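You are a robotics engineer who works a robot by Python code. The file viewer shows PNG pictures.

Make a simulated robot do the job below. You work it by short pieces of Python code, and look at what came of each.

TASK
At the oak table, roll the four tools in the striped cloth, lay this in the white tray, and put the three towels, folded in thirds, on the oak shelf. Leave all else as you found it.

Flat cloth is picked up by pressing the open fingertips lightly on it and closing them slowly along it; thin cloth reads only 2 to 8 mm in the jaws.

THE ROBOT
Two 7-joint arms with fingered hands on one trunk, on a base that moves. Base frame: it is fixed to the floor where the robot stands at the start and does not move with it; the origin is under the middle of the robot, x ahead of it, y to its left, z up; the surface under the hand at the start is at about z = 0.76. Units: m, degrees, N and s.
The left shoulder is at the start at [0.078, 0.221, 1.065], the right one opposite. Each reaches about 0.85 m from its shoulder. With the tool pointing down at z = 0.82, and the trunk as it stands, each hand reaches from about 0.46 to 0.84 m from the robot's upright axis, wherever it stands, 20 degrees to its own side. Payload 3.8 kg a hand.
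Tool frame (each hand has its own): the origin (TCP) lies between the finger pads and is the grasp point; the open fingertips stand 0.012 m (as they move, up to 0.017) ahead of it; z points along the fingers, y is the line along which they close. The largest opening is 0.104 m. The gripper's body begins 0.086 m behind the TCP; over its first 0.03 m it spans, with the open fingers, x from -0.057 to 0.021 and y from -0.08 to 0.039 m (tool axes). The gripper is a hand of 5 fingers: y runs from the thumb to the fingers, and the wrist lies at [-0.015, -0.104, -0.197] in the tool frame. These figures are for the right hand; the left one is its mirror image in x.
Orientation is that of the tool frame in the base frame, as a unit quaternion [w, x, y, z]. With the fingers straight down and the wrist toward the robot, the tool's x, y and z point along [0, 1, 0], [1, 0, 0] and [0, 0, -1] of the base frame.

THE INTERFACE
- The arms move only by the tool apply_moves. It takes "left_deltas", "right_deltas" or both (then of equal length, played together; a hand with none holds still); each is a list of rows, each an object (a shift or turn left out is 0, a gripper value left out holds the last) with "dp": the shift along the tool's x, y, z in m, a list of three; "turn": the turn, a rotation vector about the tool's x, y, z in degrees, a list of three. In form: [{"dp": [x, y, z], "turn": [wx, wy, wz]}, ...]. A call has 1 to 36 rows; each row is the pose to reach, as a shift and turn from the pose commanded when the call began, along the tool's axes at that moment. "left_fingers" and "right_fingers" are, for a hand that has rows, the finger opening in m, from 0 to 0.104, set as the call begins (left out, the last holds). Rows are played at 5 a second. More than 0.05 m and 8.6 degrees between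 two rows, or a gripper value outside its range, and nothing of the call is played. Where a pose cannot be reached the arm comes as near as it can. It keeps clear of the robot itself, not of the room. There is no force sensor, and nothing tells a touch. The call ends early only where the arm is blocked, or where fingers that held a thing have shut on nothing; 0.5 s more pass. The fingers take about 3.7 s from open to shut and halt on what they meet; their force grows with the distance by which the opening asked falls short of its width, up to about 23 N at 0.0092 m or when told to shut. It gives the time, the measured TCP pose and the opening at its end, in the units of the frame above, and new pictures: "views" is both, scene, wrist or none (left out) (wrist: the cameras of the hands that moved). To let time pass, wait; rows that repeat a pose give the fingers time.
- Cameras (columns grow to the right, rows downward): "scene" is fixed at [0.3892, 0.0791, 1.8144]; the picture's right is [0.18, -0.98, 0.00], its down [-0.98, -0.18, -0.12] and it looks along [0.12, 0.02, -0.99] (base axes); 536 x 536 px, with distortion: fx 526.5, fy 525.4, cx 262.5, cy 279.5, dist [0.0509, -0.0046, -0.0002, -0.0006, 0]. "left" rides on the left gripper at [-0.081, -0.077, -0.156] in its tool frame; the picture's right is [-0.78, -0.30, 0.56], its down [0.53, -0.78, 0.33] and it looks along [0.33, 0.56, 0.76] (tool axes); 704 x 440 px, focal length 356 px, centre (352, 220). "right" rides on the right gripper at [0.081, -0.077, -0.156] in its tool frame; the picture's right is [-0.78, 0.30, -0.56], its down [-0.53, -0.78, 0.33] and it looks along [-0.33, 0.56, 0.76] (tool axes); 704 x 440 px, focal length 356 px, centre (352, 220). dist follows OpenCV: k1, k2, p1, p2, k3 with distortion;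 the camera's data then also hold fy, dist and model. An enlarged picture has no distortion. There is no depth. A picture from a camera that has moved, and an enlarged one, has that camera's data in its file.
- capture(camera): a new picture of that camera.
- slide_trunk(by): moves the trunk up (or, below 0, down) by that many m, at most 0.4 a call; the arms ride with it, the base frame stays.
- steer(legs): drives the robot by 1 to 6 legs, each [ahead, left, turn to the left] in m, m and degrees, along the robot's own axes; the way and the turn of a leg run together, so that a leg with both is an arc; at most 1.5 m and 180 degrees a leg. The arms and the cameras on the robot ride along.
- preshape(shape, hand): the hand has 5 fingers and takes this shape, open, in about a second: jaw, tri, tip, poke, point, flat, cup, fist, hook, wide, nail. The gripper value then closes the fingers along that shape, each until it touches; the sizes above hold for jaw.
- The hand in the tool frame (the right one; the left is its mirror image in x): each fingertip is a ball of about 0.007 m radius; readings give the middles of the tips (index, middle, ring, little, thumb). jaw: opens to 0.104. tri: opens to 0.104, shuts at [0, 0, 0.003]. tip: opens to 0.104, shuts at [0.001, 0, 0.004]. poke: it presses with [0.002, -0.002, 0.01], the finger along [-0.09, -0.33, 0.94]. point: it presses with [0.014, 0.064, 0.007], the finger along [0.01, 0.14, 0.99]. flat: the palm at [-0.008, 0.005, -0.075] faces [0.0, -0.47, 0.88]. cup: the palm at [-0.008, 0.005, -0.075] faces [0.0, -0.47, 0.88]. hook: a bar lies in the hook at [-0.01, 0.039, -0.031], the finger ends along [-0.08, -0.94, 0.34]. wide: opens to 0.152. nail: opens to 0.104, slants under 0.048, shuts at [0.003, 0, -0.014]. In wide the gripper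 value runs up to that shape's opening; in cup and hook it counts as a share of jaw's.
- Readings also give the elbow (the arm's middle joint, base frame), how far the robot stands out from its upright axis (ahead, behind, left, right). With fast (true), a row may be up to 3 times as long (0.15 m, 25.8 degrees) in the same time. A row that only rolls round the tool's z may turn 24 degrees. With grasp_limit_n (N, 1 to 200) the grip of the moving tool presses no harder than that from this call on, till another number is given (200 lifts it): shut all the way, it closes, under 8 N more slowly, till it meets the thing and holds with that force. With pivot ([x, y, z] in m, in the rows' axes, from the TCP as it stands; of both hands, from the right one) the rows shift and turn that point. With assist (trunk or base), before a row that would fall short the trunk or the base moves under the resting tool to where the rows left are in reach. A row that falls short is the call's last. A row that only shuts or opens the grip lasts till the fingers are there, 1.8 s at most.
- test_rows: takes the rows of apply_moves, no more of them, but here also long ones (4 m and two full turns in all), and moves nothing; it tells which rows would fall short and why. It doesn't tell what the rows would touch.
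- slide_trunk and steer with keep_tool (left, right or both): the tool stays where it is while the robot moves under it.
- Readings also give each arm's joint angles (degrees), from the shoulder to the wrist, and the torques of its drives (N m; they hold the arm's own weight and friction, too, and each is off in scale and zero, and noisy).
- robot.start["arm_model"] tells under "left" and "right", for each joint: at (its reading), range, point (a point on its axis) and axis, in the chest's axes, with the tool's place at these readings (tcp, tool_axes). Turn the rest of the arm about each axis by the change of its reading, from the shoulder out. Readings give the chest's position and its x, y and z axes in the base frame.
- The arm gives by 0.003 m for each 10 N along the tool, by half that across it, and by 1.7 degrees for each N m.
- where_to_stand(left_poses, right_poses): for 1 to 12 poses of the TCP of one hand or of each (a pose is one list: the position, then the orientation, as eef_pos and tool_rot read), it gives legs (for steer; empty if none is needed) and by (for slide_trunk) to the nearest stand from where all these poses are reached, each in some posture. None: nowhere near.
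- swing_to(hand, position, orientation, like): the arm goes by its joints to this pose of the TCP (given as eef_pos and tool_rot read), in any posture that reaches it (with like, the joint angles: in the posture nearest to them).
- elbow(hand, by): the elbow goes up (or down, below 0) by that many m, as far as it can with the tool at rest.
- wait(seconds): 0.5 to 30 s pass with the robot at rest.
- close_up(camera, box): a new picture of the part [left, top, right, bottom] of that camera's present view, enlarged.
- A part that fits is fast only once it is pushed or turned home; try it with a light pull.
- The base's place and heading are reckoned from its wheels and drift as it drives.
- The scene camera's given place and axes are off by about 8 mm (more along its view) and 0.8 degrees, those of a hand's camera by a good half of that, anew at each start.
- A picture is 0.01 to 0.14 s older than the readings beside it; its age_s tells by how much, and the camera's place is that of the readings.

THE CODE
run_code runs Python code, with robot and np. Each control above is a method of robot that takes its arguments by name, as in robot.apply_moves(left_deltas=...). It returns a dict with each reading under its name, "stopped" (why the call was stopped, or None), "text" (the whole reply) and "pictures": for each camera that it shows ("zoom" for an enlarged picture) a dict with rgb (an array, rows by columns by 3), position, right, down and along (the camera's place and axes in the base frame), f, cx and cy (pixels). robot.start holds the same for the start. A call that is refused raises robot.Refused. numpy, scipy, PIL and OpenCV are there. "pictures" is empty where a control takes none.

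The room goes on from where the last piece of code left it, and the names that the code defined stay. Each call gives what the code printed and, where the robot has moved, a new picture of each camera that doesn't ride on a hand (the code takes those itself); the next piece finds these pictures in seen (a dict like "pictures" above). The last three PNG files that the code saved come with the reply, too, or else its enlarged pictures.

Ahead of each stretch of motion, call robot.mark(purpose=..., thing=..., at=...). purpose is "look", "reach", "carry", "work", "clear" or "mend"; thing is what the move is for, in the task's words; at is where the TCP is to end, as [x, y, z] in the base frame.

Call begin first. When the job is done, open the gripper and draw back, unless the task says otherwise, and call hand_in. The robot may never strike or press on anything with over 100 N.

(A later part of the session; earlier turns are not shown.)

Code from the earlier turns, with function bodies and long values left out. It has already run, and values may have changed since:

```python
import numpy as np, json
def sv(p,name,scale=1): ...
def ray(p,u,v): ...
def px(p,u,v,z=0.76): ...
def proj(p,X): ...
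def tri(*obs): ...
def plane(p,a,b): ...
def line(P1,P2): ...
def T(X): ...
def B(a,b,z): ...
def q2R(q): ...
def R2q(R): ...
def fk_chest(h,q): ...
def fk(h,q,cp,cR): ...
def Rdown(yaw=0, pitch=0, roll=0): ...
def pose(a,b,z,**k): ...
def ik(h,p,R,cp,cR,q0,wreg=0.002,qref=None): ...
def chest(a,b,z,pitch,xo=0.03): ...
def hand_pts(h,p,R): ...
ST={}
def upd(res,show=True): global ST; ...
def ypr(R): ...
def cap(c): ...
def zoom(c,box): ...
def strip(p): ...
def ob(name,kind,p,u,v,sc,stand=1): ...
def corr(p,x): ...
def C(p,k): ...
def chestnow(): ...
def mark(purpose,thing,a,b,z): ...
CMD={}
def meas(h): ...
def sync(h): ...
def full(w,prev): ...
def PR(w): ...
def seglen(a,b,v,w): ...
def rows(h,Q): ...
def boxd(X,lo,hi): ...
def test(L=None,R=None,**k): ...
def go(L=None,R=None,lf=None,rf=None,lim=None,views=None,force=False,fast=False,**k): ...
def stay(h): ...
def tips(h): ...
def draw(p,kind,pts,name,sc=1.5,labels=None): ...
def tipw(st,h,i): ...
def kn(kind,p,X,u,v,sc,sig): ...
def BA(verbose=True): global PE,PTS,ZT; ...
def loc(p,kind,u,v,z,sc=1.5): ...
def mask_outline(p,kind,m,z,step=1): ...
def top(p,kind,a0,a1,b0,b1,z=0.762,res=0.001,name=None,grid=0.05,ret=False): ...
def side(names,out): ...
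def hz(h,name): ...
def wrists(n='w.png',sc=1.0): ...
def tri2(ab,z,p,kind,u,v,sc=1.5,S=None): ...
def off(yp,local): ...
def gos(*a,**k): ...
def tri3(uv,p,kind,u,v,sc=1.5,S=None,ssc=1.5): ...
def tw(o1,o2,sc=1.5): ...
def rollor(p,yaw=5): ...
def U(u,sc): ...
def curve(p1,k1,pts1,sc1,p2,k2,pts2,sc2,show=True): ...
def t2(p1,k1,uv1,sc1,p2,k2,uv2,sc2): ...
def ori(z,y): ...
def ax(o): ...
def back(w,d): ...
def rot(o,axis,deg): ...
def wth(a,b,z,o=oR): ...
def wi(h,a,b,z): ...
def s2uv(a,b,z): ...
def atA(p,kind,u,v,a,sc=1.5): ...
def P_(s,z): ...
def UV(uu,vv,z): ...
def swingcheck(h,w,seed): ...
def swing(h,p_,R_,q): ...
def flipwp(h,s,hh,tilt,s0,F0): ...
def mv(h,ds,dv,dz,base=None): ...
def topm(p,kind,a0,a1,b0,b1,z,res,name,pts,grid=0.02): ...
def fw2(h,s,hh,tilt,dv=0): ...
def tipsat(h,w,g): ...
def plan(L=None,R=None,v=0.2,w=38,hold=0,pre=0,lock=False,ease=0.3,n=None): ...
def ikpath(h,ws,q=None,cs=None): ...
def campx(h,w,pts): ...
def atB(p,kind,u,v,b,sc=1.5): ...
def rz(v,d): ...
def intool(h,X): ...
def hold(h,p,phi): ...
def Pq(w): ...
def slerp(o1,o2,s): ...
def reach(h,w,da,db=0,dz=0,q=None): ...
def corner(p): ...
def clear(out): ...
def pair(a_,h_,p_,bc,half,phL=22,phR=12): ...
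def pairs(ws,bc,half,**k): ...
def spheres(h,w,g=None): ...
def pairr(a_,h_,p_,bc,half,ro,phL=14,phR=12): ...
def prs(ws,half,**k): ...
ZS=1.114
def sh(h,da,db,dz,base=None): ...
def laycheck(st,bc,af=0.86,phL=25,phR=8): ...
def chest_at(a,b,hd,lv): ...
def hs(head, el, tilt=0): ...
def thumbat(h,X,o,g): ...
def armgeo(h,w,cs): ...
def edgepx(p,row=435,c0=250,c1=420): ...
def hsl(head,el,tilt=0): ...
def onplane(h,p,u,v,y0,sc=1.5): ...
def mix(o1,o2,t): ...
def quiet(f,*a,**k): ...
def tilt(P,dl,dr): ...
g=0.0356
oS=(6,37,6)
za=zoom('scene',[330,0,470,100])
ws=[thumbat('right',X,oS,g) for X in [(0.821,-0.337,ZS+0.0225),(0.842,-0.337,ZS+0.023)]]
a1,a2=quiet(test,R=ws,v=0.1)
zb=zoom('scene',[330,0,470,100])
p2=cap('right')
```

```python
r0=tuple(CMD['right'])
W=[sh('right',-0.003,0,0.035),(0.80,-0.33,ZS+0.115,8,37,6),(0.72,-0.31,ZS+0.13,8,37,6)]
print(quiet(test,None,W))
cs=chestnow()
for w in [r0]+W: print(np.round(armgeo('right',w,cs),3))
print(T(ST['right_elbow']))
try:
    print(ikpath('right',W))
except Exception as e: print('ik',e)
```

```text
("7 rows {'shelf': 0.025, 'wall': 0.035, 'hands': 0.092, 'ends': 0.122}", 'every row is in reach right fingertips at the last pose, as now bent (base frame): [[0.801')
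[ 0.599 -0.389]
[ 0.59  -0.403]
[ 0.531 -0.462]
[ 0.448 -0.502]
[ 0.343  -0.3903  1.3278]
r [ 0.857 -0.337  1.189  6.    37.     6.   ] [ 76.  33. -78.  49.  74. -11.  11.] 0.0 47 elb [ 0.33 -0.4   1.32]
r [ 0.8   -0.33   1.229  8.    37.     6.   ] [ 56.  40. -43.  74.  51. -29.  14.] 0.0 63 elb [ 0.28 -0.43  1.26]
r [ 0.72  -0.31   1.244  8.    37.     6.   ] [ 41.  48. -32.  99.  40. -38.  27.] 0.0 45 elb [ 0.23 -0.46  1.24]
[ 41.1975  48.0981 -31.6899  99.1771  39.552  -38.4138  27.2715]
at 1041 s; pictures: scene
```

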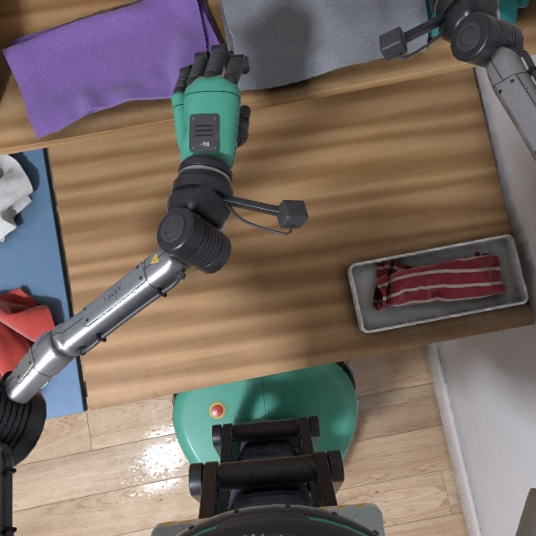

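```python
mark('clear','grey towel',0.77,-0.32,ZS+0.125)
W=[sh('right',-0.003,0,0.035),(0.82,-0.33,ZS+0.11,8,37,6),(0.77,-0.32,ZS+0.125,8,37,6)]
l0=CMD['left']
WL=[sh('left',-0.01,0.003,0.012),sh('left',-0.03,0.008,0.03),sh('left',-0.05,0.012,0.045)]
print(quiet(test,WL,W))
r=go(WL,W,force=True,views='both')
sv(r['pictures']['right'],'r.png');sv(r['pictures']['left'],'l.png')
```

```text
("5 rows {'shelf': 0.027, 'wall': 0.035, 'hands': 0.148, 'ends': 0.122}", 'every row is in reach left fingertips at the last pose, as now bent (base frame): [[0.654,')
  l t=1042.8 rows 5 [ 0.6442 -0.0858  1.2475] [-14.   39.  -12.3] err [-0.7 -0.2  1.2] gap 0.0368 elb [0.36 0.28 1.2 ]
  r t=1042.8 rows 5 [ 0.7705 -0.3198  1.2402] [ 7.9 37.4  6.1] err [0.5 0.2 1.2] gap 0.0348 elb [ 0.29 -0.44  1.48]
at 1043 s; pictures: scene, r.png, l.png
```

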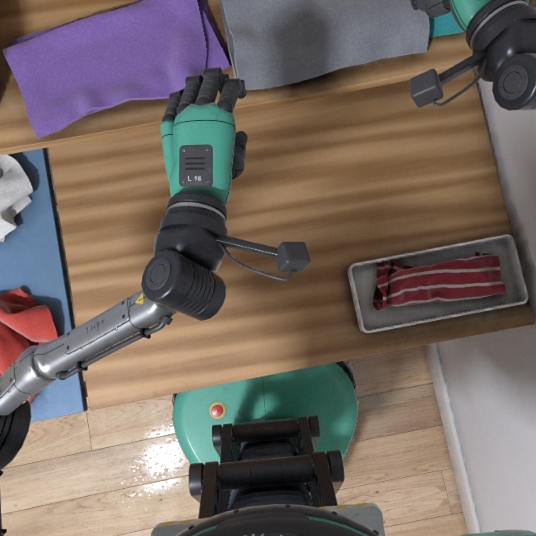

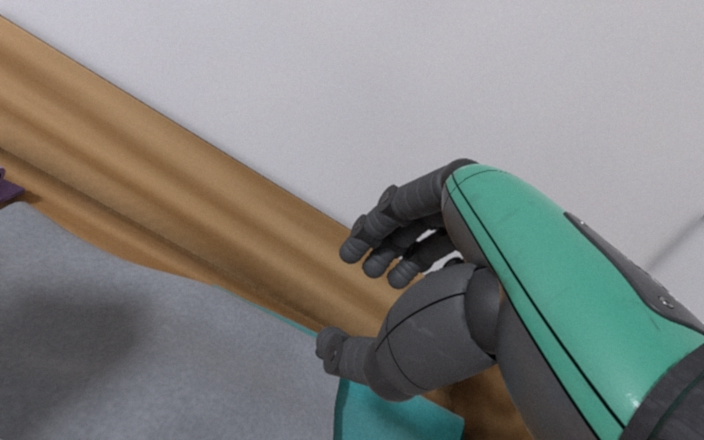

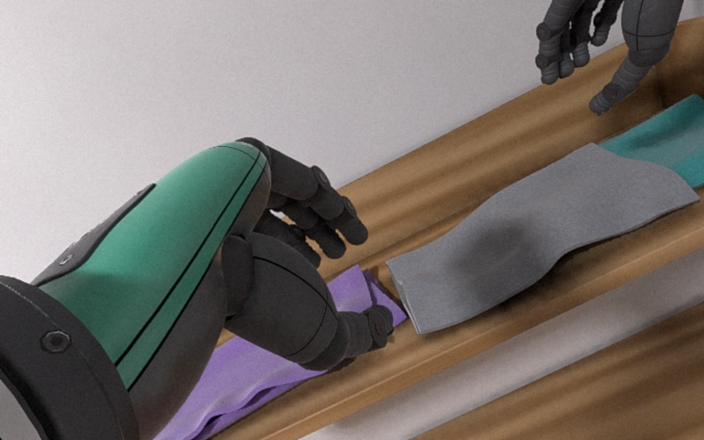

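```python
mark('clear','towels on the oak shelf',0.52,-0.294,1.24)
r=robot.steer(legs=[[-0.25,0,0]]);upd(r);sync('left');sync('right')
print(r['stopped'],r['robot x, y, heading'],meas('left').round(3),meas('right').round(3),T(r['right_elbow']).round(2))
pl=cap('left');pr=cap('right');sv(pl,'l.png');sv(pr,'r.png')
z=zoom('scene',[0,0,536,180]);sv(z,'z.png')
```

```text
t 1045.3 stopped None
  left T [ 0.3959 -0.0589  1.2475] ypr [-14.1  39.  -12.2] gap 0.0368 q [44.7, 25.8, -52.8, 117.5, -5.4, -70.3, 66.9] elb [0.11 0.31 1.19]
  right T [ 0.5216 -0.2925  1.2409] ypr [ 7.8 37.5  6. ] gap 0.0348 q [121.8, 40.3, -146.7, 85.1, 152.4, 15.9, -22.2] elb [ 0.04 -0.41  1.48]
None [-0.129, -0.0424, 15.0] [  0.396  -0.059   1.248 -14.127  38.976 -12.246] [ 0.522 -0.293  1.241  7.841 37.531  6.028] [ 0.04 -0.41  1.48]
at 1045 s; pictures: scene, l.png, r.png, z.png
```

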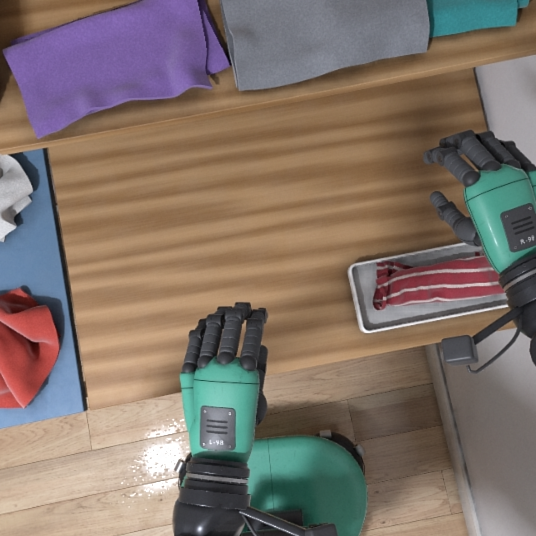

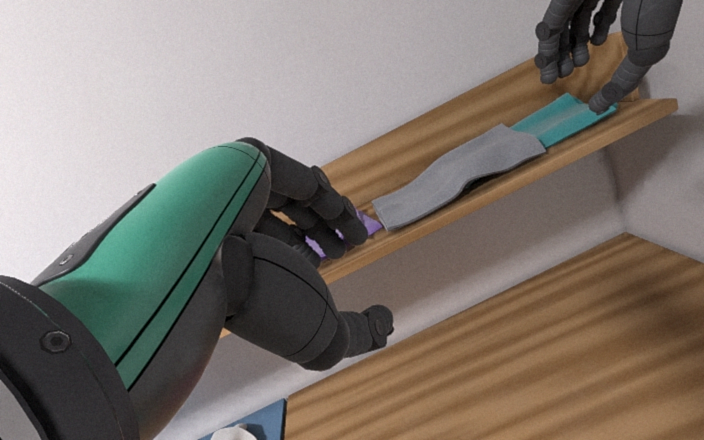

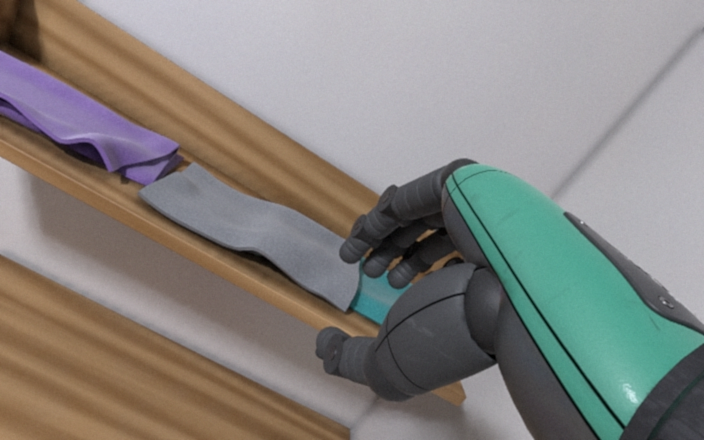

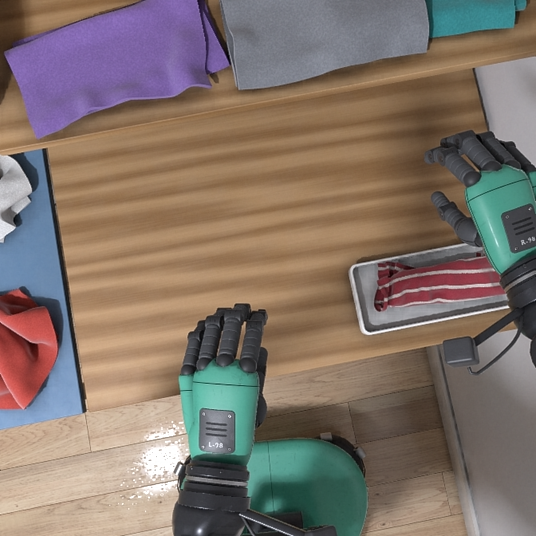

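```python
z1=zoom('left',[360,30,680,250]);sv(z1,'z1.png')
z2=zoom('right',[0,40,240,210]);sv(z2,'z2.png')
z3=zoom('right',[130,150,410,340]);sv(z3,'z3.png')
```

```text
at 1045 s; pictures: z1.png, z2.png, z3.png
```

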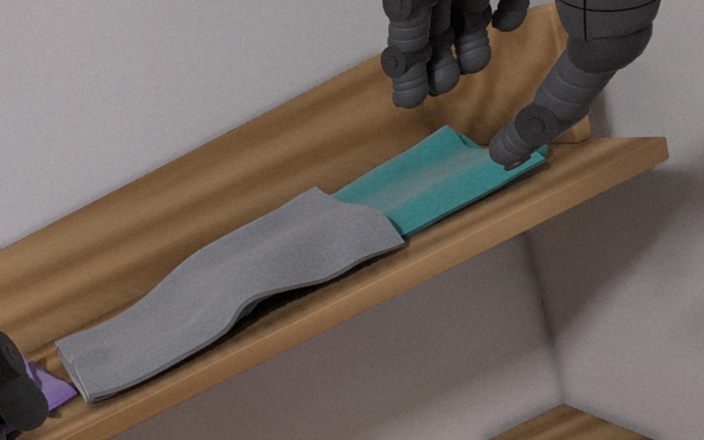

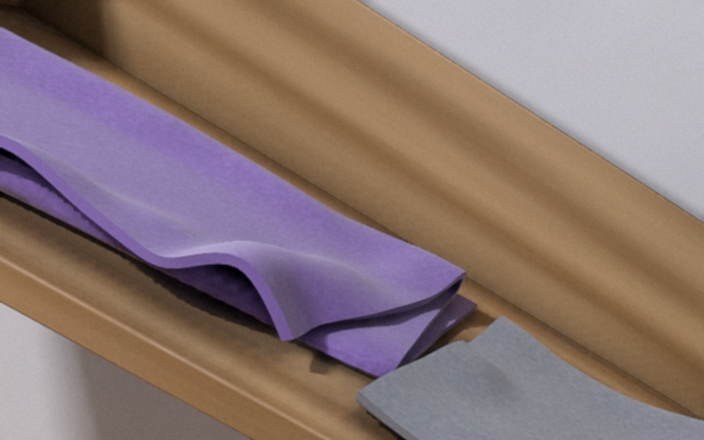

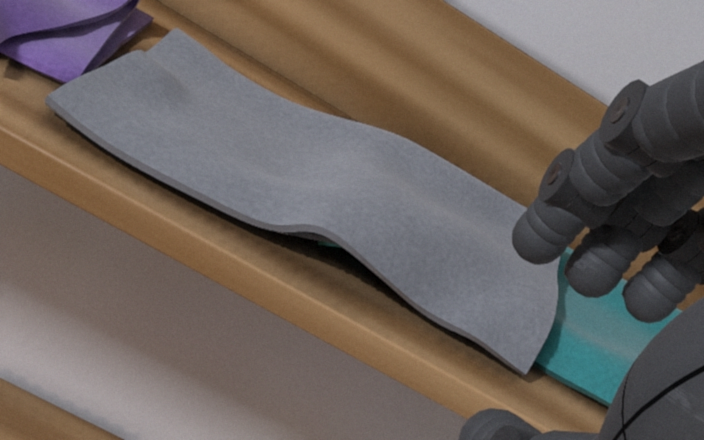

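```python
WL=[sh('left',-0.01,0.02,0.0)]
WR=[sh('right',-0.06,0.04,0.0)]
print(quiet(test,WL,WR), armgeo('right',WR[0],chestnow()))
mark('clear','towels on the oak shelf',*WR[0][:3])
r=go(WL,WR,lf=0.1,rf=0.1,force=True,n=8)
z=zoom('scene',[335,190,535,390]);sv(z,'z.png')
```

```text
("4 rows {'shelf': 0.208, 'wall': 0.221, 'hands': 0.105, 'ends': 0.306}", 'right hand would fall short: row 3, 4 (row 3: joint 3, 5 at its end (1 is at the shoulder)') (np.float64(0.4300786286148421), np.float64(-0.47206089832842124))
  l t=1047.8 rows 8 [ 0.3875 -0.0399  1.2467] [-14.1  39.  -12.2] err [ 1.6 -1.1 -0.8] gap 0.098 elb [0.1  0.33 1.19]
  r t=1047.8 rows 8 [ 0.4752 -0.2627  1.2386] [ 8.8 38.2  6.3] err [ 13.5 -10.2  -2.3] gap 0.0968 elb [ 0.01 -0.43  1.48]
at 1048 s; pictures: scene, z.png
```

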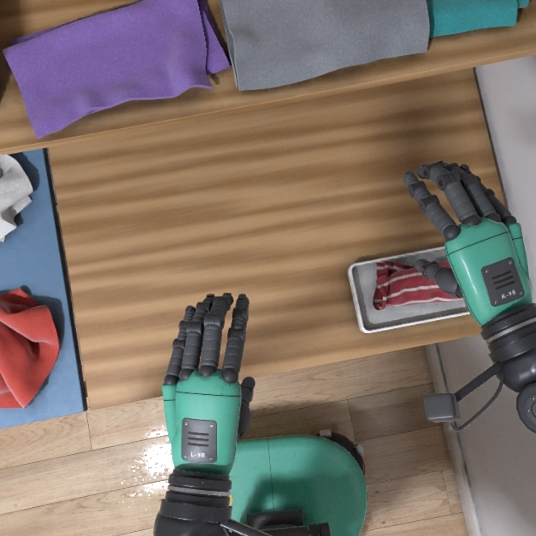

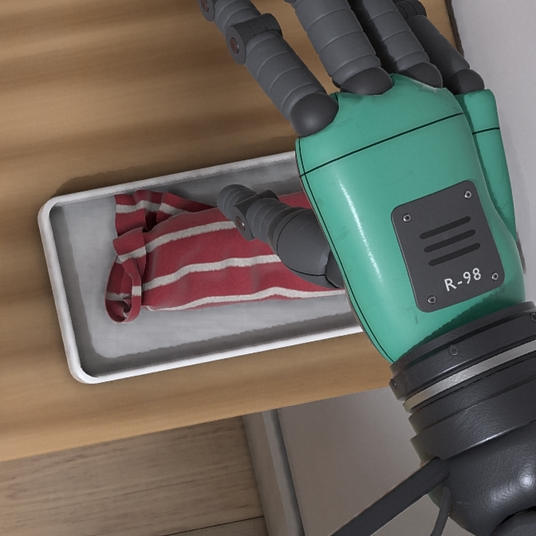

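Request:
hand_in()

```text
Handed in.
```

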